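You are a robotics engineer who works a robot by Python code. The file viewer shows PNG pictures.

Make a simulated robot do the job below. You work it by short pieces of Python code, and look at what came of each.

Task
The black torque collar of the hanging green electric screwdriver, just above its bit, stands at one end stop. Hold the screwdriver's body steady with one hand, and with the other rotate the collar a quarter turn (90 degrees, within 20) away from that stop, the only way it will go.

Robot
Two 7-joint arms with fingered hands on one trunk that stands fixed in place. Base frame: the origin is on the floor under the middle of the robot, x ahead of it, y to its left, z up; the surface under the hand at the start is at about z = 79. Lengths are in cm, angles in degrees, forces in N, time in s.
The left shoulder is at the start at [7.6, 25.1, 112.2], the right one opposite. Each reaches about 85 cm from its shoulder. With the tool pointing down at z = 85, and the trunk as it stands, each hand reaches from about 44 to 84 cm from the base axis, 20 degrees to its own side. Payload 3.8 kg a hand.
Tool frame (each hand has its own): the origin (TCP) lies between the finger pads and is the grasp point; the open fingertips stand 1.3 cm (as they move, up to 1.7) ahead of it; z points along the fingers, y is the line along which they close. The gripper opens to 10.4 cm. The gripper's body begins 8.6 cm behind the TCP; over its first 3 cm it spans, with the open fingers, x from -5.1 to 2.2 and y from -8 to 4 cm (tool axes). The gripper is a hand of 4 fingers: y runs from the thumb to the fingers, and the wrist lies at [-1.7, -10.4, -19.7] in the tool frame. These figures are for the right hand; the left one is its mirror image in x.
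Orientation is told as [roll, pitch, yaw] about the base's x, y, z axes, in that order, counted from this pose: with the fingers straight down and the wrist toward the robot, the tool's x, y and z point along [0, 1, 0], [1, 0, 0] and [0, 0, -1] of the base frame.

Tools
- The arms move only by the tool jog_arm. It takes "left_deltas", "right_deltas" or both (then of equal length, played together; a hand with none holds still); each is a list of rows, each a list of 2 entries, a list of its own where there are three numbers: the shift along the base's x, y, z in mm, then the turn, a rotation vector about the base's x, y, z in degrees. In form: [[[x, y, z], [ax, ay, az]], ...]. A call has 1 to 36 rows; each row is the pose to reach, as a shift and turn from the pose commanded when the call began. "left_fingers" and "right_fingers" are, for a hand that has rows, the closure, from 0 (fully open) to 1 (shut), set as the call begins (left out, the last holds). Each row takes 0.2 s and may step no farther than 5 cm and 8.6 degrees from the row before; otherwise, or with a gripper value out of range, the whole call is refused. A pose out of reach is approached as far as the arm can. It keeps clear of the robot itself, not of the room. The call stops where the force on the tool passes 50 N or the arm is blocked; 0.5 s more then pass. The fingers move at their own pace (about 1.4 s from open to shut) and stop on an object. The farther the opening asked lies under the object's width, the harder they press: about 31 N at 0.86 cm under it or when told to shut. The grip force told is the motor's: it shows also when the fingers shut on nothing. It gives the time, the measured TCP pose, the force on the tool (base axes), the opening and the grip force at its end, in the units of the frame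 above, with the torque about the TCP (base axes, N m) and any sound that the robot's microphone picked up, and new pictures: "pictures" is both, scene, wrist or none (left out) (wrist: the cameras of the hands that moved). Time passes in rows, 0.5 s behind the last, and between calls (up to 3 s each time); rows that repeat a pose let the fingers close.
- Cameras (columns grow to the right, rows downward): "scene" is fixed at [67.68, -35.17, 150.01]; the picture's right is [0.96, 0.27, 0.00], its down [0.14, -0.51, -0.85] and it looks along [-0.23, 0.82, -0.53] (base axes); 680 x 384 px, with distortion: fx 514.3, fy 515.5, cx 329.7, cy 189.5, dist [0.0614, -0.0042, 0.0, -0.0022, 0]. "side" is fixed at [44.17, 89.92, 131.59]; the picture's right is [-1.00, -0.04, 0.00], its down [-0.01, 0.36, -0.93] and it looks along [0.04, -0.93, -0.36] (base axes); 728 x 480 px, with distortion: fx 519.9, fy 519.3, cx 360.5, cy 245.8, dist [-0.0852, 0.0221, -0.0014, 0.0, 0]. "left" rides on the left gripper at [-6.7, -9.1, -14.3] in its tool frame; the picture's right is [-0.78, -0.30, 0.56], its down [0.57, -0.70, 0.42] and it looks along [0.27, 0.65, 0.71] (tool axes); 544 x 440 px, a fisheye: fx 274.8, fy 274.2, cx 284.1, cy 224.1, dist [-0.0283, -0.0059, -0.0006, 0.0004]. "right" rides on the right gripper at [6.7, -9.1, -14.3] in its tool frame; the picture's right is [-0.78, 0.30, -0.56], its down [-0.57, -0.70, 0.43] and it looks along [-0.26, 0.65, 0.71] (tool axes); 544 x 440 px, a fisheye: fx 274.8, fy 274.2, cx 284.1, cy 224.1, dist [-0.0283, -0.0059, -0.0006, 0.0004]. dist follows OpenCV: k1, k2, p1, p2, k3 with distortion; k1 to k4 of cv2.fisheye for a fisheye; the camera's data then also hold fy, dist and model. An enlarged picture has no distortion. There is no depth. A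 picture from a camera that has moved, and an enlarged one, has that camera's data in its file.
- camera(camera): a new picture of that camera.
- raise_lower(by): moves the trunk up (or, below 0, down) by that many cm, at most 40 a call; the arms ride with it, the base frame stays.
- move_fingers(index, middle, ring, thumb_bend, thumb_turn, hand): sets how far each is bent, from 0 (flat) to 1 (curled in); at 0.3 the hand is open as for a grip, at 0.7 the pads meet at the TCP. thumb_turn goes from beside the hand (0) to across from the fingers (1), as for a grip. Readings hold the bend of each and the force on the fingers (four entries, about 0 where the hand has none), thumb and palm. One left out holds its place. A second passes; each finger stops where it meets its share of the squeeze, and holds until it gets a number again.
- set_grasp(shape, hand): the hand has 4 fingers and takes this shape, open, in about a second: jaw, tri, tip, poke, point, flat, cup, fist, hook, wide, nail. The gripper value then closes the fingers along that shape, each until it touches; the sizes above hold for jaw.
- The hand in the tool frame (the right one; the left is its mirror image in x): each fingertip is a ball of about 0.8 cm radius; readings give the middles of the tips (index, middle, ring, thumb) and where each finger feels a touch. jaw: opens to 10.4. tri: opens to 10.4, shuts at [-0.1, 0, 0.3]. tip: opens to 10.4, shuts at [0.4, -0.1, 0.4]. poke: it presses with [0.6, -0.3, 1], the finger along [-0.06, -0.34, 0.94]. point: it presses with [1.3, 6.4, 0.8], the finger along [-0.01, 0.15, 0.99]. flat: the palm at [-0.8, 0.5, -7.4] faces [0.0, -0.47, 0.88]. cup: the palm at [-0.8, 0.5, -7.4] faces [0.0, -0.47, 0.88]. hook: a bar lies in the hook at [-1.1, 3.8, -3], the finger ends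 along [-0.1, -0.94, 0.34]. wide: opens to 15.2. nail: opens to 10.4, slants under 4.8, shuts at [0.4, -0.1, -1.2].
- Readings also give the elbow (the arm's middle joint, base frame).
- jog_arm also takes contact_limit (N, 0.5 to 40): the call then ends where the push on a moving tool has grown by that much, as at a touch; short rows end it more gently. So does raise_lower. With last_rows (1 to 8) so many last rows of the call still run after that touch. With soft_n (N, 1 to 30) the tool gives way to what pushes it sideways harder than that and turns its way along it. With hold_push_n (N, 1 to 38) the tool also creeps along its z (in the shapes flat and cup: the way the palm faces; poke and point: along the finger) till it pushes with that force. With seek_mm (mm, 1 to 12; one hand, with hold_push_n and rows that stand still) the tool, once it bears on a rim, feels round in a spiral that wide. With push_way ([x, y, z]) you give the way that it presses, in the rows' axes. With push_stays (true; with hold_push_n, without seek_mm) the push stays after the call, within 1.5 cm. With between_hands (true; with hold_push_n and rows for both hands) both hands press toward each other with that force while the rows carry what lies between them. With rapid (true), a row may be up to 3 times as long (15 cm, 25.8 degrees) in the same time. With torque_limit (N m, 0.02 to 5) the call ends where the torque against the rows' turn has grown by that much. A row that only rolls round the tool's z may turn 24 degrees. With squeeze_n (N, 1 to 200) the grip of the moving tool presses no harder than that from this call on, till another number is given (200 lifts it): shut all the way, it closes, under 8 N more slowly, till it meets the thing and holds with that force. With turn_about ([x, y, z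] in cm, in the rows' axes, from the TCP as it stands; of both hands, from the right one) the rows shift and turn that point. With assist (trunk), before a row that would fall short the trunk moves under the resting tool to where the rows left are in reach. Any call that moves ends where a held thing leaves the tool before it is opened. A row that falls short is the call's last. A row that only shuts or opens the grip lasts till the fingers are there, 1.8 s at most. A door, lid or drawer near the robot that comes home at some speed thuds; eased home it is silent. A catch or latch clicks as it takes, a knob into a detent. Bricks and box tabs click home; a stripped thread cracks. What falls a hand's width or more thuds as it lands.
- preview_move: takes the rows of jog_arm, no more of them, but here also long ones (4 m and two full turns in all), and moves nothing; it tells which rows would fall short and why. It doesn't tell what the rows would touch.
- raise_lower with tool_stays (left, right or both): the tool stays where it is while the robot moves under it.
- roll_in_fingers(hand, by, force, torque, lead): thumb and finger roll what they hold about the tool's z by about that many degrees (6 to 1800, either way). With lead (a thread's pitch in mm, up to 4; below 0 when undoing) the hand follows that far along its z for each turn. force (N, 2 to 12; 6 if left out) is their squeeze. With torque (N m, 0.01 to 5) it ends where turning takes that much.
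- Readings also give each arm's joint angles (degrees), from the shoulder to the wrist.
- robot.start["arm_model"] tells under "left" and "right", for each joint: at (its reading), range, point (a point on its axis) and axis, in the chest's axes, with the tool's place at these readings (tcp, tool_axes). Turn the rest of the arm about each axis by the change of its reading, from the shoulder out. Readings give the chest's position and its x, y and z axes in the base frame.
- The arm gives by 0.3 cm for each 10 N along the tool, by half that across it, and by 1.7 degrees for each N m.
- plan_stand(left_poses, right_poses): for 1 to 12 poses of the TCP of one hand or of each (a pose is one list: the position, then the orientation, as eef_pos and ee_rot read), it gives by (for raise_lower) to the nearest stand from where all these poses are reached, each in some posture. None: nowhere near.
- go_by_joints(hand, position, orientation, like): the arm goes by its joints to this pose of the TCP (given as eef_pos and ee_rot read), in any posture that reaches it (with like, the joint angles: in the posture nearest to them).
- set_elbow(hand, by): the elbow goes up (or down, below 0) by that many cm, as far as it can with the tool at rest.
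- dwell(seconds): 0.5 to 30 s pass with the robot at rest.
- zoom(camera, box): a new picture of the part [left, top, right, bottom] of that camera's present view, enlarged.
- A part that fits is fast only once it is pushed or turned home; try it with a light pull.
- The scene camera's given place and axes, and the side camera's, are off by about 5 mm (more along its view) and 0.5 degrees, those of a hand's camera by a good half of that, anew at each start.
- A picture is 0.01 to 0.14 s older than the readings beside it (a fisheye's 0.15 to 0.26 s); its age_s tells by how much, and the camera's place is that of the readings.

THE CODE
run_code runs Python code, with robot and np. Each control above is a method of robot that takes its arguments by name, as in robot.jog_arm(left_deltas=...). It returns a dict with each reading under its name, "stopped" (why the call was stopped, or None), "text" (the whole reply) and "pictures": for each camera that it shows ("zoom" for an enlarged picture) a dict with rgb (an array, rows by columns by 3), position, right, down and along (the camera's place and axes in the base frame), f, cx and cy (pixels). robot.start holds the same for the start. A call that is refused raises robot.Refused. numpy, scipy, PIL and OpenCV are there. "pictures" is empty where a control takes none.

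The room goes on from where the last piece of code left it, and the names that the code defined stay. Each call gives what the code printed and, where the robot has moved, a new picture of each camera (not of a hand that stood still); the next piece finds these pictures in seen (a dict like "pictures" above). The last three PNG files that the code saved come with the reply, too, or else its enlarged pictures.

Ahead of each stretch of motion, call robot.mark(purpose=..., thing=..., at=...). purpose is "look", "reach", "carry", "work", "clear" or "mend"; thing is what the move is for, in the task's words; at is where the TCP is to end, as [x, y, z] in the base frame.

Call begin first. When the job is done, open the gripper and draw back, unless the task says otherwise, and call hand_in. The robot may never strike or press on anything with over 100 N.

Request:
begin()

```text
The code runs in /workdir/runs/start0.
t: 0.0
left_eef_pos: [32.38, 41.58, 117.38]
left_ee_rot: [-0.1, 0.2, 0.1]
left_force: [0.3, -0.4, -0.1]
left_ft_torque: [0.0, 0.01, 0.0]
left_opening: 10.37
left_finger_force: 0.1
left_shape: jaw
left_bend: [0.3, 0.3, 0.3, 0.3, 0.98]
left_finger forces: [0.0, 0.0, 0.1, 0.1, 0.0, 0.1]
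left_fingertips: [[-1.19, 5.89, 0.3], [1.04, 5.98, 0.4], [3.52, 5.99, -0.04], [-0.02, -6.04, 0.14]]
left_joint angles: [25.1, 88.5, 45.0, 125.4, 103.5, -110.4, 37.0]
left_elbow: [9.36, 57.15, 114.11]
right_eef_pos: [52.64, -0.12, 120.06]
right_ee_rot: [-0.1, 0.0, 0.1]
right_force: [-0.9, 0.0, -0.1]
right_ft_torque: [0.04, 0.02, 0.01]
right_opening: 10.37
right_finger_force: 0.0
right_shape: jaw
right_bend: [0.3, 0.3, 0.3, 0.3, 0.98]
right_finger forces: [0.0, 0.0, 0.0, 0.0, 0.0, 0.0]
right_fingertips: [[1.24, 5.91, 0.35], [-1.05, 5.94, 0.42], [-3.54, 5.91, -0.04], [-0.01, -5.94, 0.09]]
right_joint angles: [124.4, 10.6, -71.6, 85.0, -103.0, 104.9, -109.2]
right_elbow: [36.24, -28.31, 127.03]
trunk travel left (down, up): [-27.5, 48.1]
chest position: [5.91, 0.13, 112.41]
chest axes: [[0.9882, -0.0004, -0.153], [0.0002, 1.0, -0.0014], [0.153, 0.0014, 0.9882]]
at 0 s; pictures: scene, right, left, side
```

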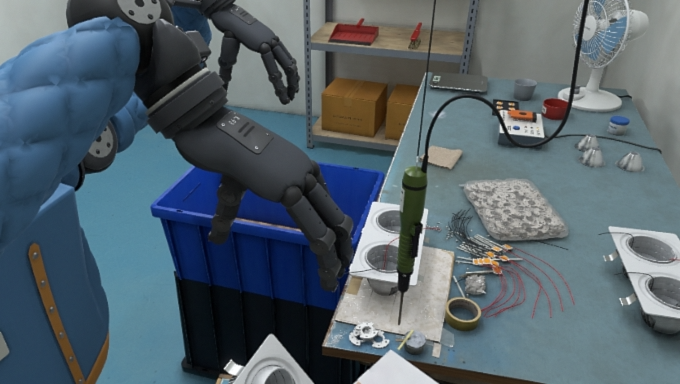

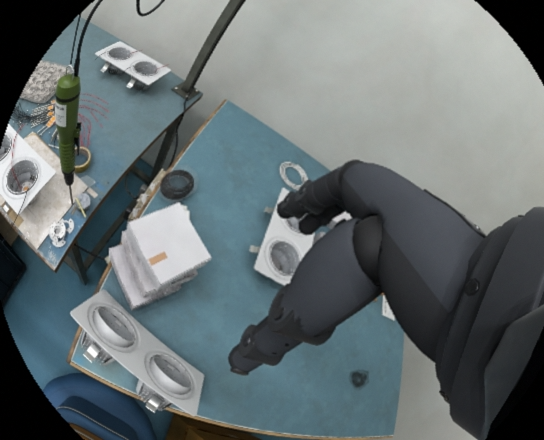

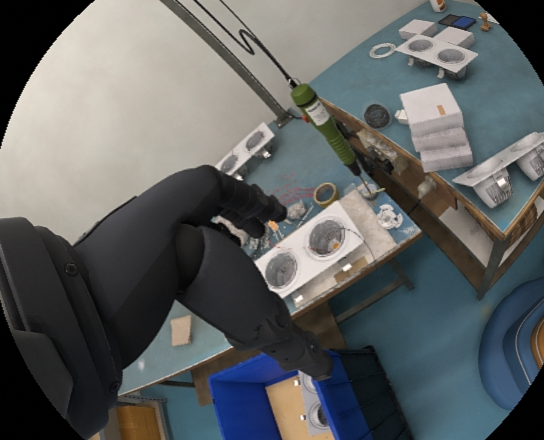

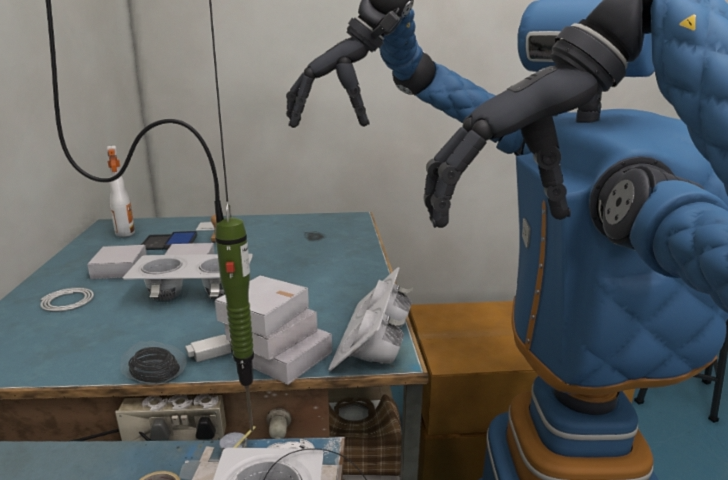

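```python
import numpy as np, json
from PIL import Image
s=robot.start
print(s.keys())
print(json.dumps(s['arm_model'],default=lambda o: np.array(o).tolist()))
for k,v in s['pictures'].items():
    print(k,{a:(b if a!='rgb' else b.shape) for a,b in v.items()})
z1=robot.zoom(camera='scene',box=[350,150,480,340])
z2=robot.zoom(camera='side',box=[170,200,310,440])
for z in (z1,z2):
    print({a:(b if a!='rgb' else b.shape) for a,b in z['pictures']['zoom'].items()})
```

```text
dict_keys(['stopped', 'text', 't', 'left_eef_pos', 'left_ee_rot', 'left_force', 'left_ft_torque', 'left_opening', 'left_finger_force', 'left_shape', 'left_bend', 'left_finger forces', 'left_fingertips', 'left_joint angles', 'left_elbow', 'right_eef_pos', 'right_ee_rot', 'right_force', 'right_ft_torque', 'right_opening', 'right_finger_force', 'right_shape', 'right_bend', 'right_finger forces', 'right_fingertips', 'right_joint angles', 'right_elbow', 'trunk travel left (down, up)', 'chest position', 'chest axes', 'pictures', 'arm_model'])
{"left": {"at": [25.05, 88.53, 44.98, 125.37, 103.46, -110.44, 36.96], "range": [[-66.0, 170.0], [-23.0, 147.0], [-147.0, 147.0], [2.0, 144.0], [-164.0, 164.0], [-115.0, 115.0], [-172.0, 172.0]], "point": [[1.63, 18.0, 0.07], [1.63, 24.9, 0.08], [1.73, 34.57, -0.13], [2.97, 57.19, 2.16], [6.15, 54.25, 11.15], [11.62, 42.81, 26.93], [15.57, 42.82, 23.1]], "axis": [[0.0002, -1.0, -0.0014], [0.9046, -0.0004, 0.4263], [-0.0107, -0.9997, 0.0218], [0.9408, -0.0175, -0.3384], [-0.27, 0.5649, -0.7798], [-0.4181, -0.7983, -0.4335], [-0.7184, -0.0014, 0.6956]], "slides": [false, false, false, false, false, false, false], "tcp": [24.98, 41.17, 9.13], "tool_axes": [[-0.0001, 1.0, 0.002], [0.9879, -0.0002, 0.1552], [0.1552, 0.0019, -0.9879]]}, "right": {"at": [124.36, 10.63, -71.56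, 84.95, -103.0, 104.91, -109.17], "range": [[-66.0, 170.0], [-23.0, 147.0], [-147.0, 147.0], [2.0, 144.0], [-164.0, 164.0], [-115.0, 115.0], [-172.0, 172.0]], "point": [[1.64, -18.32, 0.02], [1.64, -25.23, 0.01], [9.47, -27.02, 5.4], [27.63, -28.44, 19.04], [30.37, -20.54, 24.48], [31.1, -2.08, 32.75], [35.05, -2.08, 28.92]], "axis": [[0.0002, -1.0, -0.0014], [0.5671, 0.0013, -0.8237], [0.8096, -0.1851, 0.5571], [-0.5859, -0.312, 0.7479], [0.036, 0.912, 0.4087], [-0.657, 0.3297, -0.6779], [0.7184, 0.0012, -0.6956]], "slides": [false, false, false, false, false, false, false], "tcp": [44.47, -0.37, 14.96], "tool_axes": [[0.0001, 1.0, 0.0018], [0.9879, -0.0003, 0.1551], [0.1551, 0.0018, -0.9879]]}}
scene {'position': array([ 67.68, -35.17, 150.01]), 'right': array([0.9635, 0.2678, 0.    ]), 'down': array([ 0.1413, -0.5083, -0.8495]), 'along': array([-0.2275,  0.8185, -0.5276]), 'f': 514.3, 'cx': 329.7, 'cy': 189.5, 'fy': 515.5, 'dist': array([ 0.0614, -0.0042,  0.    , -0.0022,  0.    ]), 'model': 'radial', 'age_s': 0.084, 'rgb': (384, 680, 3)}
right {'position': array([ 43.49,   6.6 , 134.45]), 'right': array([ 0.2956, -0.7759,  0.5573]), 'down': array([-0.7031, -0.5716, -0.423 ]), 'along': array([ 0.6467, -0.2668, -0.7145]), 'f': 274.8, 'cx': 284.1, 'cy': 224.1, 'fy': 274.2, 'dist': array([-0.0283, -0.0059, -0.0006,  0.0004]), 'model': 'fisheye', 'age_s': 0.215, 'rgb': (440, 544, 3)}
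left {'position': array([ 23.41,  34.89, 131.73]), 'right': array([-0.2977, -0.7765, -0.5553]), 'down': array([-0.7011,  0.5726, -0.4249]), 'along': array([ 0.6479,  0.2628, -0.7149]), 'f': 274.8, 'cx': 284.1, 'cy': 224.1, 'fy': 274.2, 'dist': array([-0.0283, -0.0059, -0.0006,  0.0004]), 'model': 'fisheye', 'age_s': 0.202, 'rgb': (440, 544, 3)}
side {'position': array([ 44.17,  89.92, 131.59]), 'right': array([-0.9993, -0.0383,  0.    ]), 'down': array([-0.0138,  0.36  , -0.9328]), 'along': array([ 0.0357, -0.9322, -0.3603]), 'f': 519.9, 'cx': 360.5, 'cy': 245.8, 'fy': 519.3, 'dist': array([-0.0852,  0.0221, -0.0014,  0.    ,  0.    ]), 'model': 'radial', 'age_s': 0.087, 'rgb': (480, 728, 3)}
{'position': array([ 67.68, -35.17, 150.01]), 'right': array([0.9635, 0.2678, 0.    ]), 'down': array([ 0.1413, -0.5083, -0.8495]), 'along': array([-0.2275,  0.8185, -0.5276]), 'f': 1048.3, 'cx': 166.6, 'cy': 80.2, 'age_s': 0.084, 'rgb': (385, 680, 3)}
{'position': array([ 44.17,  89.92, 131.59]), 'right': array([-0.9993, -0.0383,  0.    ]), 'down': array([-0.0138,  0.36  , -0.9328]), 'along': array([ 0.0357, -0.9322, -0.3603]), 'f': 1013.5, 'cx': 603.4, 'cy': 90.2, 'age_s': 0.087, 'rgb': (479, 728, 3)}
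at 0 s; pictures: 002_zoom.png, 003_zoom.png
```

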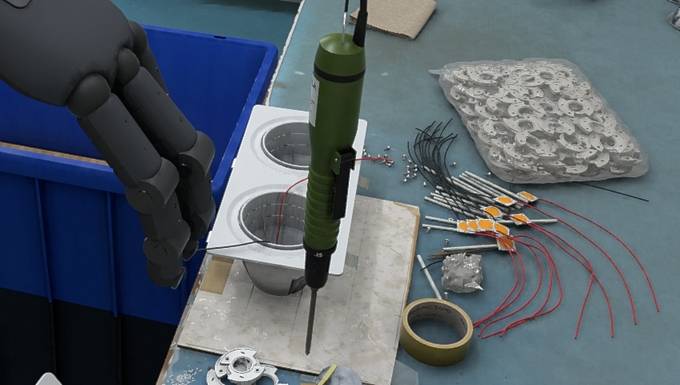

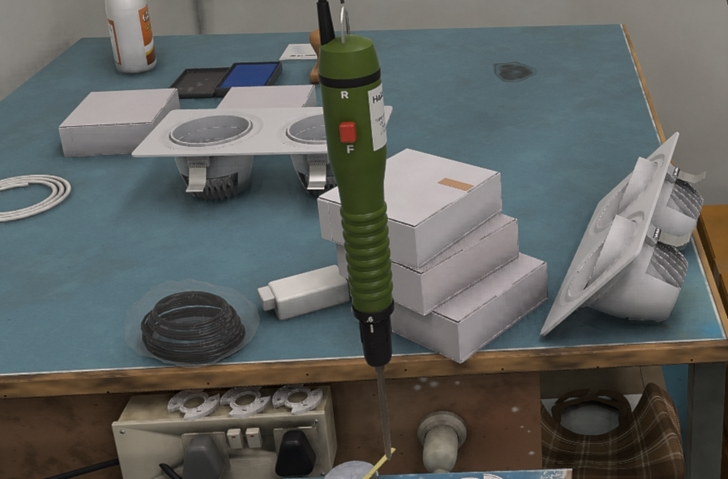

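```python
Z={}
Z['sc_col']=robot.zoom(camera='scene',box=[374,258,434,300])['pictures']['zoom']
Z['sd_col']=robot.zoom(camera='side',box=[210,345,280,395])['pictures']['zoom']
Z['sc_body']=robot.zoom(camera='scene',box=[370,160,460,285])['pictures']['zoom']
for k in Z: print(k,{a:(b if a!='rgb' else b.shape) for a,b in Z[k].items()})
```

```text
sc_col {'position': array([ 67.68, -35.17, 150.01]), 'right': array([0.9635, 0.2678, 0.    ]), 'down': array([ 0.1413, -0.5083, -0.8495]), 'along': array([-0.2275,  0.8185, -0.5276]), 'f': 4738.7, 'cx': -343.2, 'cy': -627.9, 'age_s': 0.084, 'rgb': (385, 680, 3)}
sd_col {'position': array([ 44.17,  89.92, 131.59]), 'right': array([-0.9993, -0.0383,  0.    ]), 'down': array([-0.0138,  0.36  , -0.9328]), 'along': array([ 0.0357, -0.9322, -0.3603]), 'f': 4802.0, 'cx': 1443.4, 'cy': -922.8, 'age_s': 0.087, 'rgb': (479, 728, 3)}
sc_body {'position': array([ 67.68, -35.17, 150.01]), 'right': array([0.9635, 0.2678, 0.    ]), 'down': array([ 0.1413, -0.5083, -0.8495]), 'along': array([-0.2275,  0.8185, -0.5276]), 'f': 1589.8, 'cx': 76.9, 'cy': 90.9, 'age_s': 0.084, 'rgb': (385, 680, 3)}
at 0 s; pictures: 004_zoom.png, 005_zoom.png, 006_zoom.png
```

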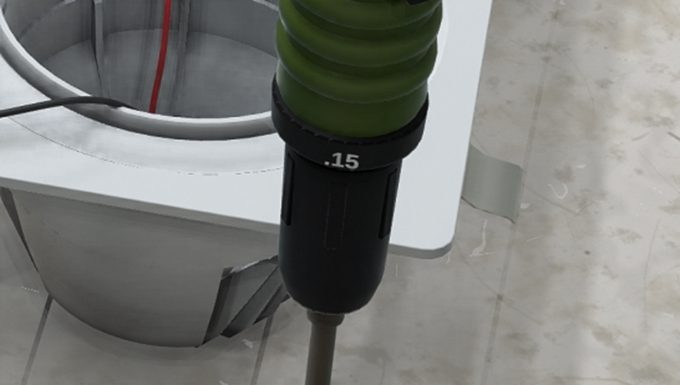

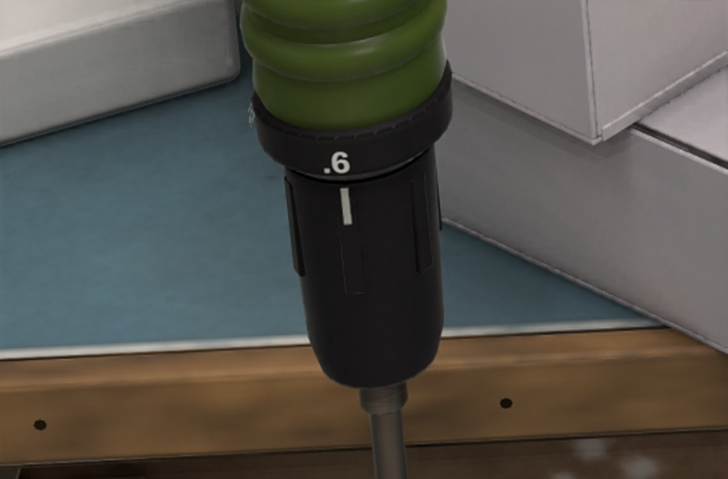

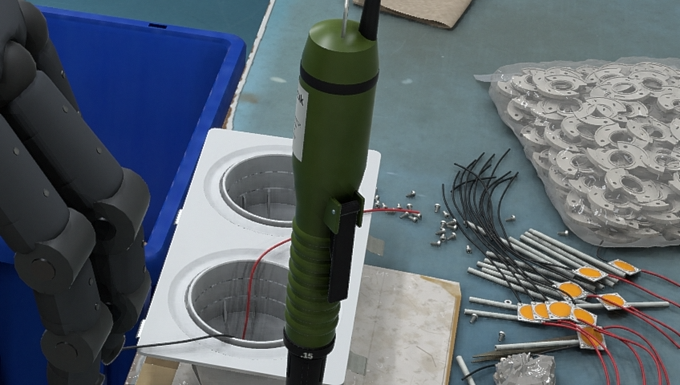

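```python
Z['r']=robot.zoom(camera='right',box=[30,70,120,220])['pictures']['zoom']
Z['l']=robot.zoom(camera='left',box=[280,70,390,200])['pictures']['zoom']
Z['sd_body']=robot.zoom(camera='side',box=[190,205,280,330])['pictures']['zoom']
for k in ['r','l','sd_body']: print(k,{a:(b if a!='rgb' else b.shape) for a,b in Z[k].items()})
def ray(c,u,v):
    x=(u-c['cx'])/c['f']; y=(v-c['cy'])/c.get('fy',c['f'])
    if 'dist' in c:
        import cv2
        K=np.array([[c['f'],0,c['cx']],[0,c['fy'],c['cy']],[0,0,1.]])
        p=np.array([[[u,v]]],float)
        if c['model']=='fisheye': x,y=cv2.fisheye.undistortPoints(p,K,np.array(c['dist'],float))[0,0]
        else: x,y=cv2.undistortPoints(p,K,np.array(c['dist'],float))[0,0]
    d=x*np.array(c['right'])+y*np.array(c['down'])+np.array(c['along'])
    return np.array(c['position'],float),d/np.linalg.norm(d)
def tri(*rays):
    A=np.zeros((3,3));b=np.zeros(3)
    for o,d in rays:
        M=np.eye(3)-np.outer(d,d);A+=M;b+=M@o
    p=np.linalg.solve(A,b)
    return p,[round(float(np.linalg.norm(np.cross(p-o,d))),2) for o,d in rays]
def proj(c,P):
    import cv2
    P=np.atleast_2d(np.array(P,float))-np.array(c['position'])
    X=np.stack([P@np.array(c['right']),P@np.array(c['down']),P@np.array(c['along'])],1)
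    K=np.array([[c['f'],0,c['cx']],[0,c.get('fy',c['f']),c['cy']],[0,0,1.]])
    if 'dist' in c and c['model']=='fisheye':
        return cv2.fisheye.projectPoints(X[None],np.zeros(3),np.zeros(3),K,np.array(c['dist'],float))[0].reshape(-1,2)
    return cv2.projectPoints(X,np.zeros(3),np.zeros(3),K,np.array(c.get('dist',np.zeros(5)),float))[0].reshape(-1,2)
a=z1['pictures']['zoom'];b=z2['pictures']['zoom']
print('tip',tri(ray(a,307.5,354),ray(b,388,459)))
print('top',tri(ray(a,343,42),ray(b,345,42)))
print('collar bottom',tri(ray(Z['sc_col'],327,305),ray(Z['sd_col'],383,378)))
```

```text
r {'position': array([ 43.49,   6.6 , 134.45]), 'right': array([ 0.2956, -0.7759,  0.5573]), 'down': array([-0.7031, -0.5716, -0.423 ]), 'along': array([ 0.6467, -0.2668, -0.7145]), 'f': 255.7, 'cx': 548.2, 'cy': 548.2, 'age_s': 0.215, 'rgb': (544, 544, 3)}
l {'position': array([ 23.41,  34.89, 131.73]), 'right': array([-0.2977, -0.7765, -0.5553]), 'down': array([-0.7011,  0.5726, -0.4249]), 'along': array([ 0.6479,  0.2628, -0.7149]), 'f': 914.1, 'cx': 65.4, 'cy': 624.3, 'age_s': 0.202, 'rgb': (544, 544, 3)}
sd_body {'position': array([ 44.17,  89.92, 131.59]), 'right': array([-0.9993, -0.0383,  0.    ]), 'down': array([-0.0138,  0.36  , -0.9328]), 'along': array([ 0.0357, -0.9322, -0.3603]), 'f': 1967.4, 'cx': 843.0, 'cy': 155.5, 'age_s': 0.087, 'rgb': (479, 728, 3)}
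tip (array([61.98220605, 31.87836779, 80.37719813]), [0.02, 0.02])
top (array([ 62.21103081,  32.02650095, 112.13973501]), [0.1, 0.1])
collar bottom (array([62.00497006, 31.79683634, 88.46665588]), [0.06, 0.06])
at 0 s; pictures: 007_zoom.png, 008_zoom.png, 009_zoom.png
```

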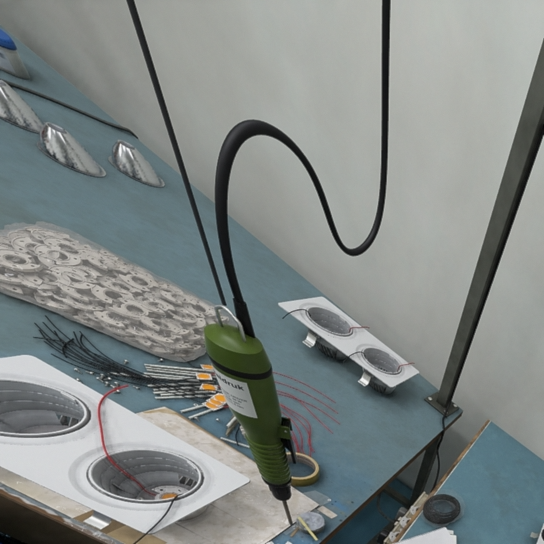

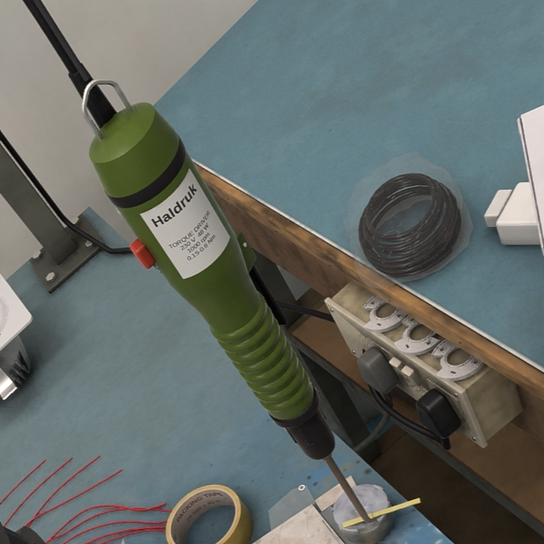

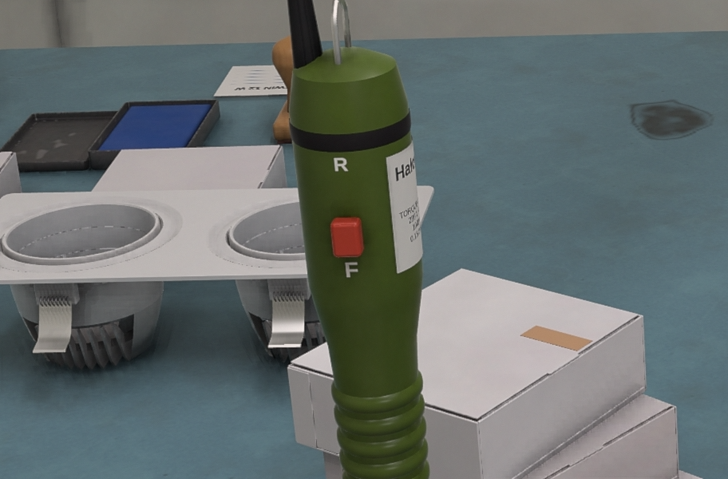

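```python
Z['l_col']=robot.zoom(camera='left',box=[336,150,376,190])['pictures']['zoom']
L=Z['l']
print('tip',tri(ray(a,307.5,354),ray(b,388,459),ray(L,367,519)))
print('collar bottom',tri(ray(Z['sc_col'],327,305),ray(Z['sd_col'],383,378),ray(L,326,453)))
print('switch',tri(ray(L,141,253),ray(Z['sd_body'],346,238)))
ax=np.array([62.05,31.9])
def at_axis(c,u,v,axp=ax):
    o,d=ray(c,u,v)
    t=((axp-o[:2])@d[:2])/(d[:2]@d[:2]); p=o+t*d
    n=np.array([-d[1],d[0]]);n/=np.linalg.norm(n)
    return round(p[2],2), round((p[:2]-axp)@n,2)
print('side silhouette')
c=Z['sd_col']
for u,v in [(253,105),(452,80),(257,140),(452,112),(286,175),(435,160),(306,330),(443,315),(330,380),(430,370),(241,35),(446,25)]: print(u,v,at_axis(c,u,v))
c=Z['sd_body']
for u,v in [(294,75),(398,65),(290,135),(410,125),(298,200),(418,195),(310,290),(422,285),(333,375),(418,372),(332,400),(425,395),(346,238)]: print(u,v,at_axis(c,u,v))
print('scene')
c=Z['sc_body']
for u,v in [(307,40),(377,45),(301,75),(379,80),(293,165),(367,170),(294,225),(362,198),(362,210),(355,228),(330,298),(347,297),(330,210)]: print(u,v,at_axis(c,u,v))
c=Z['sc_col']
for u,v in [(272,100),(428,110),(284,160),(401,175),(279,260),(386,270)]: print(u,v,at_axis(c,u,v))
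```

```text
tip (array([61.91411679, 31.58742441, 80.26971134]), [0.31, 0.16, 0.39])
collar bottom (array([61.89876436, 31.52738872, 88.29714076]), [0.36, 0.12, 0.45])
switch (array([ 62.0603123 ,  33.43948389, 106.71327623]), [0.02, 0.02])
side silhouette
253 105 (np.float64(93.44), np.float64(1.29))
452 80 (np.float64(93.4), np.float64(-1.48))
257 140 (np.float64(92.86), np.float64(1.29))
452 112 (np.float64(92.87), np.float64(-1.44))
286 175 (np.float64(92.2), np.float64(0.94))
435 160 (np.float64(92.1), np.float64(-1.15))
306 330 (np.float64(89.55), np.float64(0.88))
443 315 (np.float64(89.45), np.float64(-1.07))
330 380 (np.float64(88.63), np.float64(0.62))
430 370 (np.float64(88.54), np.float64(-0.81))
241 35 (np.float64(94.61), np.float64(1.36))
446 25 (np.float64(94.31), np.float64(-1.47))
294 75 (np.float64(111.8), np.float64(1.56))
398 65 (np.float64(111.85), np.float64(-1.63))
290 135 (np.float64(109.83), np.float64(1.88))
410 125 (np.float64(109.82), np.float64(-1.84))
298 200 (np.float64(107.61), np.float64(1.85))
418 195 (np.float64(107.39), np.float64(-1.9))
310 290 (np.float64(104.44), np.float64(1.77))
422 285 (np.float64(104.19), np.float64(-1.79))
333 375 (np.float64(101.27), np.float64(1.33))
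418 372 (np.float64(101.01), np.float64(-1.42))
332 400 (np.float64(100.35), np.float64(1.45))
425 395 (np.float64(100.13), np.float64(-1.58))
346 238 (np.float64(106.12), np.float64(0.48))
scene
307 40 (np.float64(111.68), np.float64(1.47))
377 45 (np.float64(111.77), np.float64(-1.85))
301 75 (np.float64(109.69), np.float64(1.61))
379 80 (np.float64(109.85), np.float64(-2.14))
293 165 (np.float64(104.36), np.float64(1.62))
367 170 (np.float64(104.55), np.float64(-2.07))
294 225 (np.float64(100.62), np.float64(1.3))
362 198 (np.float64(102.81), np.float64(-1.98))
362 210 (np.float64(102.07), np.float64(-2.05))
355 228 (np.float64(100.88), np.float64(-1.81))
330 298 (np.float64(96.11), np.float64(-0.93))
347 297 (np.float64(96.34), np.float64(-1.8))
330 210 (np.float64(101.81), np.float64(-0.45))
272 100 (np.float64(93.19), np.float64(1.35))
428 110 (np.float64(93.4), np.float64(-1.46))
284 160 (np.float64(91.8), np.float64(1.03))
401 175 (np.float64(91.79), np.float64(-1.1))
279 260 (np.float64(89.36), np.float64(0.96))
386 270 (np.float64(89.45), np.float64(-1.02))
at 0 s; pictures: 010_zoom.png
```

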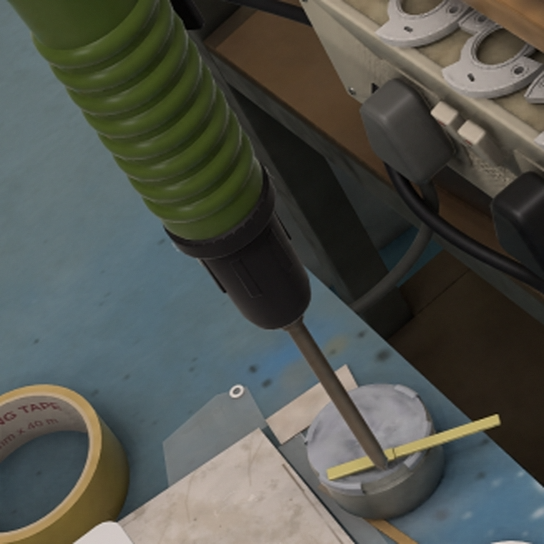

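```python
Z['sc_fix']=robot.zoom(camera='scene',box=[320,185,500,365])['pictures']['zoom']
Z['l_fix']=robot.zoom(camera='left',box=[240,160,420,320])['pictures']['zoom']
Z['sd_fix']=robot.zoom(camera='side',box=[130,370,400,480])['pictures']['zoom']
for k in ['sc_fix','l_fix','sd_fix']: print(k,{a_:(b_ if a_!='rgb' else b_.shape) for a_,b_ in Z[k].items()})
```

```text
sc_fix {'position': array([ 67.68, -35.17, 150.01]), 'right': array([0.9635, 0.2678, 0.    ]), 'down': array([ 0.1413, -0.5083, -0.8495]), 'along': array([-0.2275,  0.8185, -0.5276]), 'f': 1110.3, 'cx': 167.4, 'cy': 9.5, 'age_s': 0.084, 'rgb': (385, 680, 3)}
l_fix {'position': array([ 23.41,  34.89, 131.73]), 'right': array([-0.2977, -0.7765, -0.5553]), 'down': array([-0.7011,  0.5726, -0.4249]), 'along': array([ 0.6479,  0.2628, -0.7149]), 'f': 731.5, 'cx': 124.0, 'cy': 219.7, 'age_s': 0.202, 'rgb': (544, 544, 3)}
sd_fix {'position': array([ 44.17,  89.92, 131.59]), 'right': array([-0.9993, -0.0383,  0.    ]), 'down': array([-0.0138,  0.36  , -0.9328]), 'along': array([ 0.0357, -0.9322, -0.3603]), 'f': 1357.4, 'cx': 622.8, 'cy': -199.2, 'age_s': 0.087, 'rgb': (479, 728, 3)}
at 0 s; pictures: 011_zoom.png, 012_zoom.png, 013_zoom.png
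```

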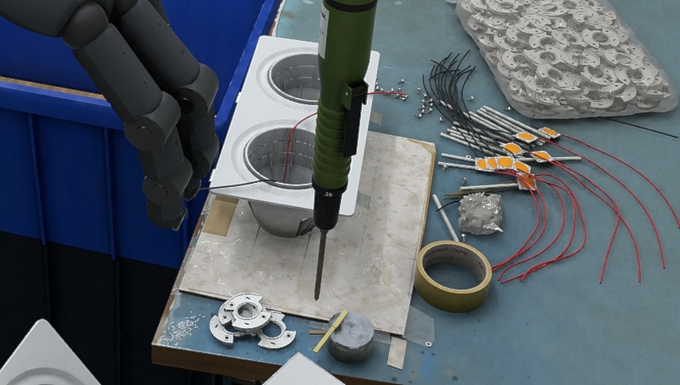

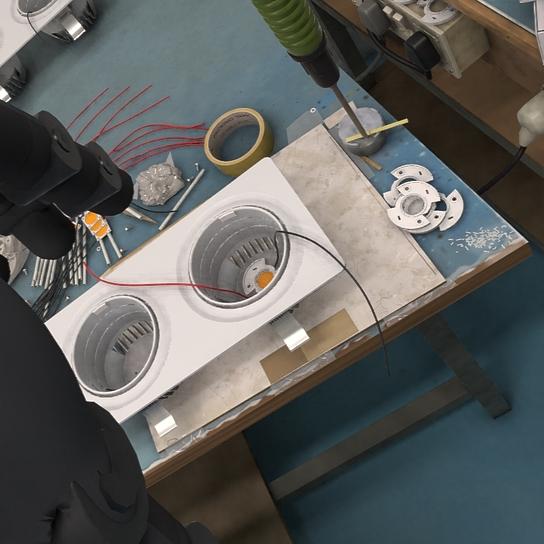

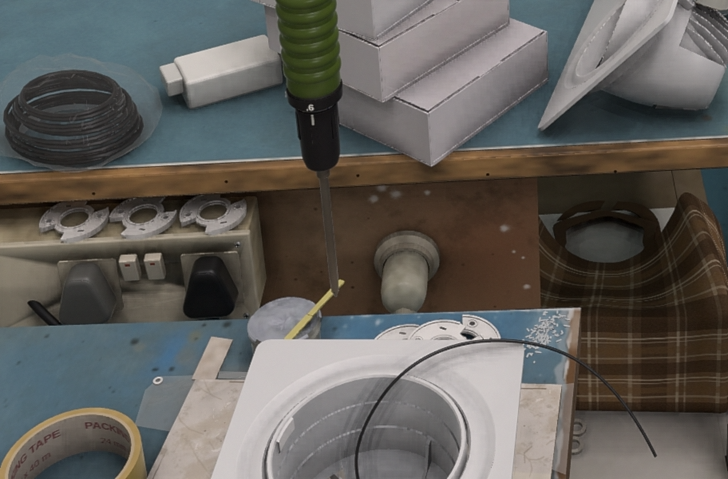

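```python
A,B,C=Z['sc_fix'],Z['l_fix'],Z['sd_fix']
np.set_printoptions(precision=2,suppress=True)
print('corner near far-x',tri(ray(A,353,215),ray(B,269,156),ray(C,258,340)))
print('corner near near-x',tri(ray(A,208,191),ray(B,346,266),ray(C,524,342)))
print('corner far far-x',tri(ray(A,379,52),ray(B,44,321)))
print('bench corner',tri(ray(A,152,345),ray(B,529,241),ray(C,580,308)))
print('black wire end',tri(ray(B,388,376),ray(C,655,456)))
print('tin',tri(ray(A,351,330),ray(B,360,125),ray(C,284,317)))
print('stick end',tri(ray(A,315,350),ray(B,408,121),ray(C,343,281)))
sp=s['pictures']
print('box top corner',tri(ray(sp['scene'],391,350),ray(sp['side'],267,313)))
print('box top corner2',tri(ray(sp['right'],211,258),ray(sp['side'],308,288)))
print('lamp2 corner',tri(ray(sp['scene'],271,334),ray(sp['right'],101,289)))
# black wire: highest part
for (u,v) in [(500,340),(440,350),(560,350)]:
    o,d=ray(C,u,v)
    best=[]
    for (u2,v2) in [(280,232),(300,236),(320,247),(340,262),(356,281),(368,301),(378,324),(384,350)]:
        p,e=tri((o,d),ray(B,u2,v2)); best.append((e[0],p))
    print(min(best,key=lambda t:t[0]))
```

```text
corner near far-x (array([63.62, 38.8 , 83.65]), [0.41, 0.52, 0.15])
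corner near near-x (array([50.78, 38.49, 83.76]), [0.31, 0.38, 0.13])
corner far far-x (array([62.91, 63.87, 84.19]), [0.55, 0.55])
bench corner (array([48.84, 27.05, 75.76]), [0.32, 0.48, 0.24])
black wire end (array([44.31, 40.37, 78.54]), [0.24, 0.24])
tin (array([64.97, 31.13, 78.07]), [0.31, 0.42, 0.14])
stick end (array([62.39, 28.07, 78.1 ]), [0.4, 0.51, 0.16])
box top corner (array([62.33, 16.31, 91.23]), [0.19, 0.19])
box top corner2 (array([61.25,  1.27, 90.77]), [4.28, 4.28])
lamp2 corner (array([47.94, 11.57, 96.31]), [1.67, 1.67])
(0.28, array([52.2 , 39.06, 84.5 ]))
(0.13, array([54.64, 39.78, 84.15]))
(0.09, array([49.26, 38.3 , 83.13]))
at 0 s; pictures: none, as the robot has not moved
```

```python
from scipy.spatial.transform import Rotation as Rot, Slerp
from scipy.optimize import least_squares
R0=np.array([[0,1,0],[1,0,0],[0,0,-1.]]).T
def R_of(rpy): return Rot.from_euler('xyz',rpy,degrees=True).as_matrix()@R0
def rpy_of(R): return Rot.from_matrix(R@R0.T).as_euler('xyz',degrees=True)
CH=np.array(s['chest position']);CA=np.array(s['chest axes']).T
def fk(h,q,ch=CH,ca=CA):
    m=s['arm_model'][h]
    R=np.eye(3);t=np.zeros(3);pts=[]
    for i in range(7):
        p=np.array(m['point'][i]);ax_=np.array(m['axis'][i]);ax_=ax_/np.linalg.norm(ax_)
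        pts.append(R@p+t)
        Ri=Rot.from_rotvec(ax_*np.radians(q[i]-m['at'][i])).as_matrix()
        t=R@(p-Ri@p)+t;R=R@Ri
    P=R@np.array(m['tcp'])+t
    return ch+ca@P, ca@R@np.array(m['tool_axes']).T, np.array([ch+ca@p for p in pts])
def ik(h,P,R,q0,w=0.01):
    m=s['arm_model'][h];rg=np.array(m['range'])
    def f(q):
        p,r,_=fk(h,q)
        return np.r_[p-P,30*Rot.from_matrix(r@R.T).as_rotvec(),w*(q-q0)]
    r=least_squares(f,np.clip(q0,rg[:,0]+.1,rg[:,1]-.1),bounds=(rg[:,0],rg[:,1]))
    return r.x,np.linalg.norm(r.fun[:6])
def Rgrip(h,az,pitch=0):
    a_,p_=np.radians(az),np.radians(pitch)
    z=np.array([np.cos(a_)*np.cos(p_),np.sin(a_)*np.cos(p_),-np.sin(p_)])
    up=np.array([np.cos(a_)*np.sin(p_),np.sin(a_)*np.sin(p_),np.cos(p_)])
    x=up if h=='right' else -up
    return np.stack([x,np.cross(z,x),z],1)
def rows_to(P0,Rc,poses):
    return [[list(map(float,(P-P0)*10)),list(map(float,Rot.from_matrix(R@Rc.T).as_rotvec(degrees=True)))] for P,R in poses]
def interp(P0,Ra,P1,Rb,n):
    sl=Slerp([0,1],Rot.from_matrix([Ra,Rb]))
    return [(P0+(P1-P0)*t,sl(t).as_matrix()) for t in np.linspace(0,1,n+1)[1:]]
for h in ('left','right'):
    p,r,pts=fk(h,s[h+'_joint angles']);print(h,p,rpy_of(r),pts[3],pts[5])
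def sim(h,poses,q):
    q=np.array(q,float)
    for P,R in poses:
        q,e=ik(h,P,R,q);pts=fk(h,q)[2]
        print(P,q.round(0),round(e,2),'elb',pts[3].round(0),'wr',pts[5].round(0))
    return q
PR=np.array(s['right_eef_pos']);RR=R_of(s['right_ee_rot'])
PL=np.array(s['left_eef_pos']);RL=R_of(s['left_ee_rot'])
pr=interp(PR,RR,np.array([61,22,108.8]),Rgrip('right',85),8)+[(np.array([62,31.6,108.8]),Rgrip('right',85))]
sim('right',pr,s['right_joint angles'])
print(robot.preview_move(right_deltas=rows_to(PR,RR,pr))['text'])
C0=np.array([62,31.7,90.7])
Rl=Rgrip('left',-10,15)
pl=interp(PL,RL,C0-9*Rl[:,2],Rl,8)+[(C0,Rgrip('left',az,15)) for az in range(-10,-111,-10)]
sim('left',pl,s['left_joint angles'])
print(robot.preview_move(left_deltas=rows_to(PL,RL,pl))['text'])
```

```text
left [ 31.99  41.27 117.57] [-0.03 -0.21 -0.06] [  9.19  57.32 114.  ] [ 21.49  42.97 137.19]
right [ 52.12  -0.21 120.39] [-0.06 -0.17  0.05] [ 36.11 -28.28 127.06] [ 41.61  -1.88 140.01]
[ 53.69   2.65 118.65] [ 119.   12.  -70.   87. -106.   97. -103.] 0.0 elb [ 37. -29. 124.] wr [ 43.  -3. 138.]
[ 54.73   5.41 117.25] [ 113.   13.  -68.   90. -109.   89.  -95.] 0.0 elb [ 38. -30. 122.] wr [ 44.  -3. 135.]
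[ 55.77   8.18 115.84] [ 107.   14.  -67.   94. -115.   80.  -88.] 0.0 elb [ 39. -30. 118.] wr [ 45.  -4. 131.]
[ 56.82  10.94 114.43] [ 100.   14.  -66.   96. -122.   71.  -81.] 0.01 elb [ 39. -30. 114.] wr [ 46.  -4. 127.]
[ 57.87  13.71 113.02] [  93.   12.  -65.   96. -132.   62.  -74.] 0.01 elb [ 40. -29. 110.] wr [ 46.  -3. 122.]
[ 58.91  16.47 111.61] [  85.   10.  -63.   95. -143.   52.  -67.] 0.01 elb [ 39. -28. 106.] wr [ 47.  -2. 117.]
[ 59.95  19.23 110.21] [  75.    5.  -61.   90. -155.   42.  -61.] 0.01 elb [ 38. -25. 101.] wr [ 48.   1. 112.]
[ 61.   22.  108.8] [  61.   -7.  -48.   83. -164.   32.  -71.] 0.05 elb [ 34. -19.  94.] wr [ 49.   3. 107.]
[ 62.   31.6 108.8] [  67.  -23.  -46.   57. -164.   22.  -77.] 1.13 elb [ 33. -11.  99.] wr [ 51.  12. 107.]
right hand would fall short: row 9 (row 9: joint 2, 5 at its end (1 is at the shoulder); short by 2.6 cm and 1.0 degrees; another posture of the arm reaches the last pose; with assist the robot looks for a place from which the rows are in reach)
right fingertips at the last pose, as now bent (base frame): [[67.7, 31.3, 110.2], [67.8, 31.4, 107.9], [67.7, 31.1, 105.5], [55.9, 32.2, 109.0]]
[ 35.01  40.53 114.34] [  23.   79.   45.  132.   93. -108.   47.] 0.01 elb [ 11.  57. 109.] wr [ 22.  43. 132.]
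[ 37.64  39.49 111.29] [  20.   69.   45.  139.   82. -105.   57.] 0.01 elb [ 11.  56. 103.] wr [ 22.  42. 127.]
[ 40.28  38.44 108.25] [  15.   60.   42.  144.   68. -100.   65.] 0.52 elb [11. 54. 98.] wr [ 23.  41. 122.]
[ 42.91  37.39 105.2 ] [ 13.  52.  35. 144.  54. -93.  70.] 2.51 elb [11. 52. 94.] wr [ 26.  41. 118.]
[ 45.54  36.35 102.16] [ 10.  42.  26. 144.  34. -85.  77.] 3.52 elb [11. 47. 89.] wr [ 28.  39. 112.]
[48.17 35.3  99.12] [  7.  27.  15. 144.  10. -76.  84.] 2.77 elb [10. 40. 84.] wr [ 29.  35. 106.]
[50.81 34.26 96.07] [  4.  12.   7. 144. -12. -69.  92.] 0.02 elb [ 8. 32. 81.] wr [ 30.  30. 101.]
[53.44 33.21 93.03] [  4.  -0.   3. 135. -30. -56. 104.] 0.02 elb [ 8. 25. 80.] wr [33. 26. 97.]
[62.  31.7 90.7] [ 16.  -3.   2. 116. -36. -50. 108.] 0.01 elb [14. 23. 81.] wr [41. 25. 94.]
[62.  31.7 90.7] [ 14.   8.   1. 117. -19. -49. 104.] 0.01 elb [13. 29. 81.] wr [40. 29. 94.]
[62.  31.7 90.7] [ 13.  19.   0. 116.  -2. -44. 102.] 0.01 elb [13. 36. 82.] wr [40. 32. 94.]
[62.  31.7 90.7] [ 13.  31.  -2. 113.  14. -37. 100.] 0.01 elb [13. 42. 85.] wr [40. 36. 94.]
[62.  31.7 90.7] [ 15.  45.  -9. 108.  30. -26.  97.] 0.02 elb [13. 48. 90.] wr [42. 40. 94.]
[62.  31.7 90.7] [ 27.  62. -31. 101.  48.  -8.  95.] 0.05 elb [15. 53. 98.] wr [43. 43. 94.]
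[62.  31.7 90.7] [ 61.  71. -75.  93.  27.  12. 128.] 0.1 elb [ 19.  54. 105.] wr [45. 46. 94.]
[62.  31.7 90.7] [ 74.  68. -88.  82.  12.  27. 144.] 0.02 elb [ 21.  54. 106.] wr [48. 49. 94.]
[62.  31.7 90.7] [ 78.  62. -93.  70.   5.  43. 150.] 0.01 elb [ 24.  52. 106.] wr [52. 51. 94.]
[62.  31.7 90.7] [ 80.  55. -95.  55.   2.  60. 152.] 0.02 elb [ 27.  50. 105.] wr [55. 53. 94.]
[62.  31.7 90.7] [ 81.  43. -96.  31.  -0.  80. 152.] 0.05 elb [ 32.  45. 104.] wr [59. 53. 94.]
left hand would fall short: row 3, 4, 5, 6, 7, 8, 9, 10 (row 3: joint 4 at its end (1 is at the shoulder); short by 1.1 cm and 3.0 degrees; another posture of the arm reaches the last pose; with assist the robot looks for a place from which the rows are in reach)
left fingertips at the last pose, as now bent (base frame): [[67.3, 28.9, 91.9], [67.6, 29.4, 89.6], [67.9, 30.3, 87.4], [56.3, 33.5, 90.8]]
at 0 s; pictures: scene, side
```

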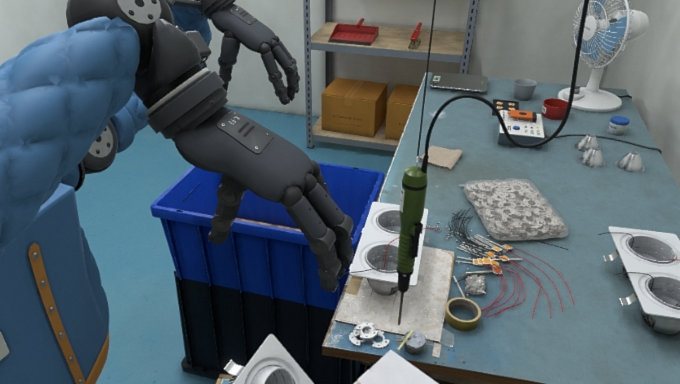

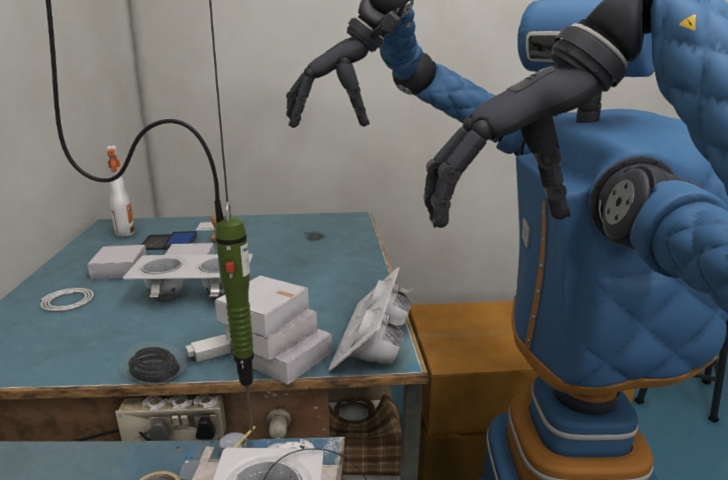

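```python
def allik(h,P,R,n=120,seed=0):
    rg=np.array(s['arm_model'][h]['range']);rs=np.random.RandomState(seed);out=[]
    for i in range(n):
        q0=rs.uniform(rg[:,0],rg[:,1])
        q,e=ik(h,P,R,q0,w=0.002)
        if e<0.1:
            pts=fk(h,q)[2]
            out.append((q,pts[3],np.min(np.minimum(q-rg[:,0],rg[:,1]-q))))
    return out
def show(out,step=3):
    for sg in (1,-1):
        o=sorted([x for x in out if np.sign(x[0][5])==sg],key=lambda x:x[1][2]); last=-99
        for q,e,m in o:
            if e[2]-last>step and m>3: print('  ',q.round(0),'elb',e.round(0),'marg',round(m)); last=e[2]
for phi,pt in ((60,0),(75,0),(88,0),(75,12)):
    print(phi,pt);show(allik('right',np.array([62,31.6,108.8]),Rgrip('right',phi,pt),60))
```

```text
60 0
75 0
   [ 78. -19. -71.  60. -14. -36. 161.] elb [ 36. -12. 103.] marg 4
   [ 102.  -18. -105.   60.   -4.  -40. -160.] elb [ 37. -12. 113.] marg 5
88 0
   [ 102.  -15. -107.   56.  159.   22.   37.] elb [ 38. -14. 113.] marg 5
   [ 79. -16. -69.  56.   4. -18. 144.] elb [ 36. -14. 103.] marg 7
   [  94.  -14.  -94.   56.  -15.  -20. -166.] elb [ 38. -15. 110.] marg 6
   [ 106.  -17. -114.   56.  -23.  -24. -133.] elb [ 38. -13. 115.] marg 6
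75 12
   [ 86. -18. -74.  61.   7. -43. 145.] elb [ 37. -12. 106.] marg 5
at 0 s; pictures: none, as the robot has not moved
```

```python
print('bin corner',tri(ray(sp['scene'],152,207),ray(sp['left'],320,353)))
print('bin corner b',tri(ray(sp['scene'],384,172),ray(sp['left'],209,377)))
print('lamp2 a',tri(ray(sp['side'],398,268),ray(sp['right'],203,374)))
print('lamp2 b',tri(ray(sp['side'],331,371),ray(sp['right'],101,289)))
print('lamp2 c',tri(ray(sp['side'],389,275),ray(sp['right'],70,314)))
for phi,pt,y in ((92,0,25.5),(92,0,31.6),(98,0,25.5),(98,0,31.6)):
    print(phi,pt,y);show(allik('right',np.array([62,y,108.8]),Rgrip('right',phi,pt),100),2)
r=robot.preview_move(left_deltas=rows_to(PL,RL,pl[:2]));print(r)
```

```text
bin corner (array([ 23.34,  36.69, 104.76]), [10.76, 10.76])
bin corner b (array([ 46.12, 104.42,  68.64]), [0.79, 0.79])
lamp2 a (array([43.66, -6.75, 90.  ]), [3.4, 3.4])
lamp2 b (array([51.95, 15.28, 79.61]), [0.13, 0.13])
lamp2 c (array([43.07, 14.3 , 97.44]), [0.54, 0.54])
92 0 25.5
   [  60.  -17.  -37.   69. -142.   30. -104.] elb [ 33. -14.  95.] marg 6
   [  68.  -10.  -51.   69. -145.   23.  -84.] elb [ 35. -17.  98.] marg 13
   [  74.   -6.  -62.   69. -152.   18.  -64.] elb [ 37. -19. 100.] marg 12
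   [ 96.  -1. -96.  69. 158.  17.  23.] elb [ 40. -21. 110.] marg 6
   [ 107.   -4. -112.   69.  145.   23.   54.] elb [ 39. -20. 116.] marg 19
   [ 60. -17. -37.  69.  38. -30.  76.] elb [ 33. -14.  95.] marg 6
   [ 69.  -9. -54.  69.  34. -22. 100.] elb [ 36. -18.  98.] marg 14
   [ 82.  -2. -75.  69.  11. -15. 146.] elb [ 39. -21. 104.] marg 21
   [  93.   -1.  -92.   69.  -17.  -16. -167.] elb [ 40. -22. 109.] marg 5
   [ 103.   -3. -107.   69.  -32.  -21. -135.] elb [ 40. -21. 114.] marg 20
   [ 108.   -5. -115.   69.  -36.  -24. -122.] elb [ 39. -20. 116.] marg 18
   [ 118.  -11. -132.   69.  -38.  -32. -100.] elb [ 38. -17. 121.] marg 12
92 0 31.6
   [  77.  -17.  -61.   53. -153.   14.  -66.] elb [ 36. -13. 102.] marg 6
   [ 95. -14. -95.  53. 156.  13.  25.] elb [ 38. -15. 110.] marg 8
   [ 102.  -15. -107.   53.  146.   17.   49.] elb [ 38. -14. 113.] marg 8
   [ 73. -20. -53.  53.  33. -16.  98.] elb [ 35. -12. 101.] marg 3
   [ 82. -15. -71.  53.  14. -12. 138.] elb [ 37. -14. 104.] marg 8
   [  93.  -14.  -91.   53.  -19.  -13. -165.] elb [ 38. -15. 109.] marg 7
   [ 101.  -15. -107.   53.  -33.  -17. -133.] elb [ 38. -14. 113.] marg 8
98 0 25.5
   [  63.  -18.  -34.   64. -124.   31. -121.] elb [ 33. -14.  96.] marg 5
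   [  72.   -8.  -54.   64. -118.   19. -105.] elb [ 36. -18.  99.] marg 15
   [  77.   -5.  -64.   64. -119.   14.  -94.] elb [ 38. -20. 102.] marg 18
   [  84.   -3.  -76.   64. -133.    7.  -66.] elb [ 39. -21. 105.] marg 20
   [ 97.  -2. -98.  64. 125.   9.  58.] elb [ 40. -21. 111.] marg 21
   [ 62. -19. -32.  64.  55. -33.  57.] elb [ 33. -13.  96.] marg 4
   [ 71.  -8. -54.  64.  62. -20.  75.] elb [ 36. -18.  99.] marg 15
   [ 79.  -4. -67.  64.  60. -12.  92.] elb [ 38. -20. 103.] marg 19
   [ 86.  -2. -79.  64.  34.  -5. 130.] elb [ 39. -21. 106.] marg 21
   [  92.   -2.  -90.   64.  -32.   -5. -154.] elb [ 39. -21. 109.] marg 18
   [ 103.   -3. -108.   64.  -62.  -15. -106.] elb [ 40. -21. 114.] marg 20
   [ 112.   -7. -124.   64.  -60.  -24.  -90.] elb [ 39. -18. 118.] marg 16
   [ 119.  -14. -138.   64.  -55.  -33.  -79.] elb [ 37. -16. 121.] marg 9
98 0 31.6
   [  77.  -19.  -57.   47. -107.   13. -115.] elb [ 36. -12. 103.] marg 4
   [  83.  -16.  -70.   47. -102.    7. -106.] elb [ 37. -13. 105.] marg 7
   [  89.  -15.  -83.   47. -130.    1.  -64.] elb [ 38. -14. 107.] marg 8
   [ 79. -18. -62.  47.  75. -11.  68.] elb [ 36. -13. 104.] marg 5
   [ 87. -15. -78.  47.  79.  -3.  83.] elb [ 37. -14. 107.] marg 8
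{'stopped': None, 'text': 'every row is in reach\nleft fingertips at the last pose, as now bent (base frame): [[43.5, 40.0, 112.5], [43.0, 42.1, 111.8], [42.3, 44.4, 111.4], [32.0, 37.4, 110.2]]', 'every row is in reach': '', 'left fingertips at the last pose, as now bent (base frame)': [[43.5, 40.0, 112.5], [43.0, 42.1, 111.8], [42.3, 44.4, 111.4], [32.0, 37.4, 110.2]], 'pictures': {}}
at 0 s; pictures: scene, side
```

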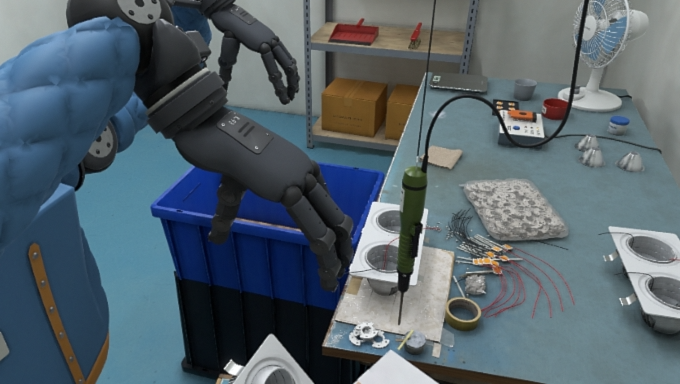

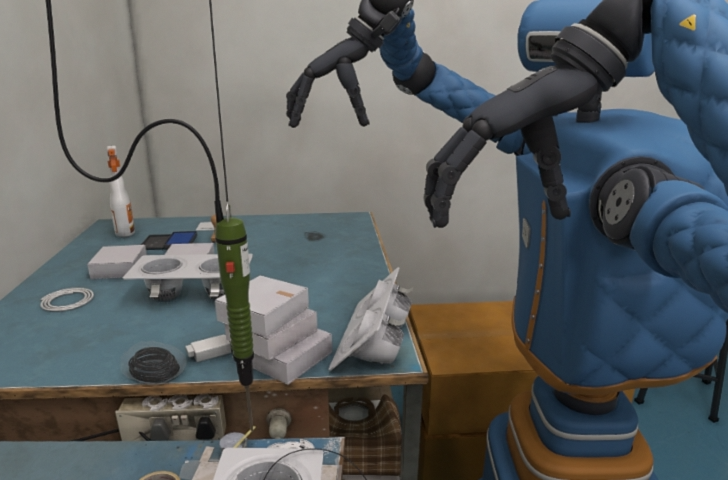

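```python
Z['sd_l2']=robot.zoom(camera='side',box=[300,250,440,390])['pictures']['zoom']
Z['r_l2']=robot.zoom(camera='right',box=[60,275,220,435])['pictures']['zoom']
Z['l_l2']=robot.zoom(camera='left',box=[440,110,544,214])['pictures']['zoom']
for k in ['sd_l2','r_l2','l_l2']: print(k,{a_:(b_ if a_!='rgb' else b_.shape) for a_,b_ in Z[k].items()})
```

```text
sd_l2 {'position': array([ 44.17,  89.92, 131.59]), 'right': array([-1.  , -0.04,  0.  ]), 'down': array([-0.01,  0.36, -0.93]), 'along': array([ 0.04, -0.93, -0.36]), 'f': 1759.3, 'cx': 331.4, 'cy': -14.5, 'age_s': 0.087, 'rgb': (479, 728, 3)}
r_l2 {'position': array([ 43.49,   6.6 , 134.45]), 'right': array([ 0.3 , -0.78,  0.56]), 'down': array([-0.7 , -0.57, -0.42]), 'along': array([ 0.65, -0.27, -0.71]), 'f': 278.6, 'cx': 597.3, 'cy': -53.7, 'age_s': 0.215, 'rgb': (544, 544, 3)}
l_l2 {'position': array([ 23.41,  34.89, 131.73]), 'right': array([-0.3 , -0.78, -0.56]), 'down': array([-0.7 ,  0.57, -0.42]), 'along': array([ 0.65,  0.26, -0.71]), 'f': 514.9, 'cx': -332.7, 'cy': 475.4, 'age_s': 0.202, 'rgb': (544, 544, 3)}
at 0 s; pictures: 019_zoom.png, 020_zoom.png, 021_zoom.png
```

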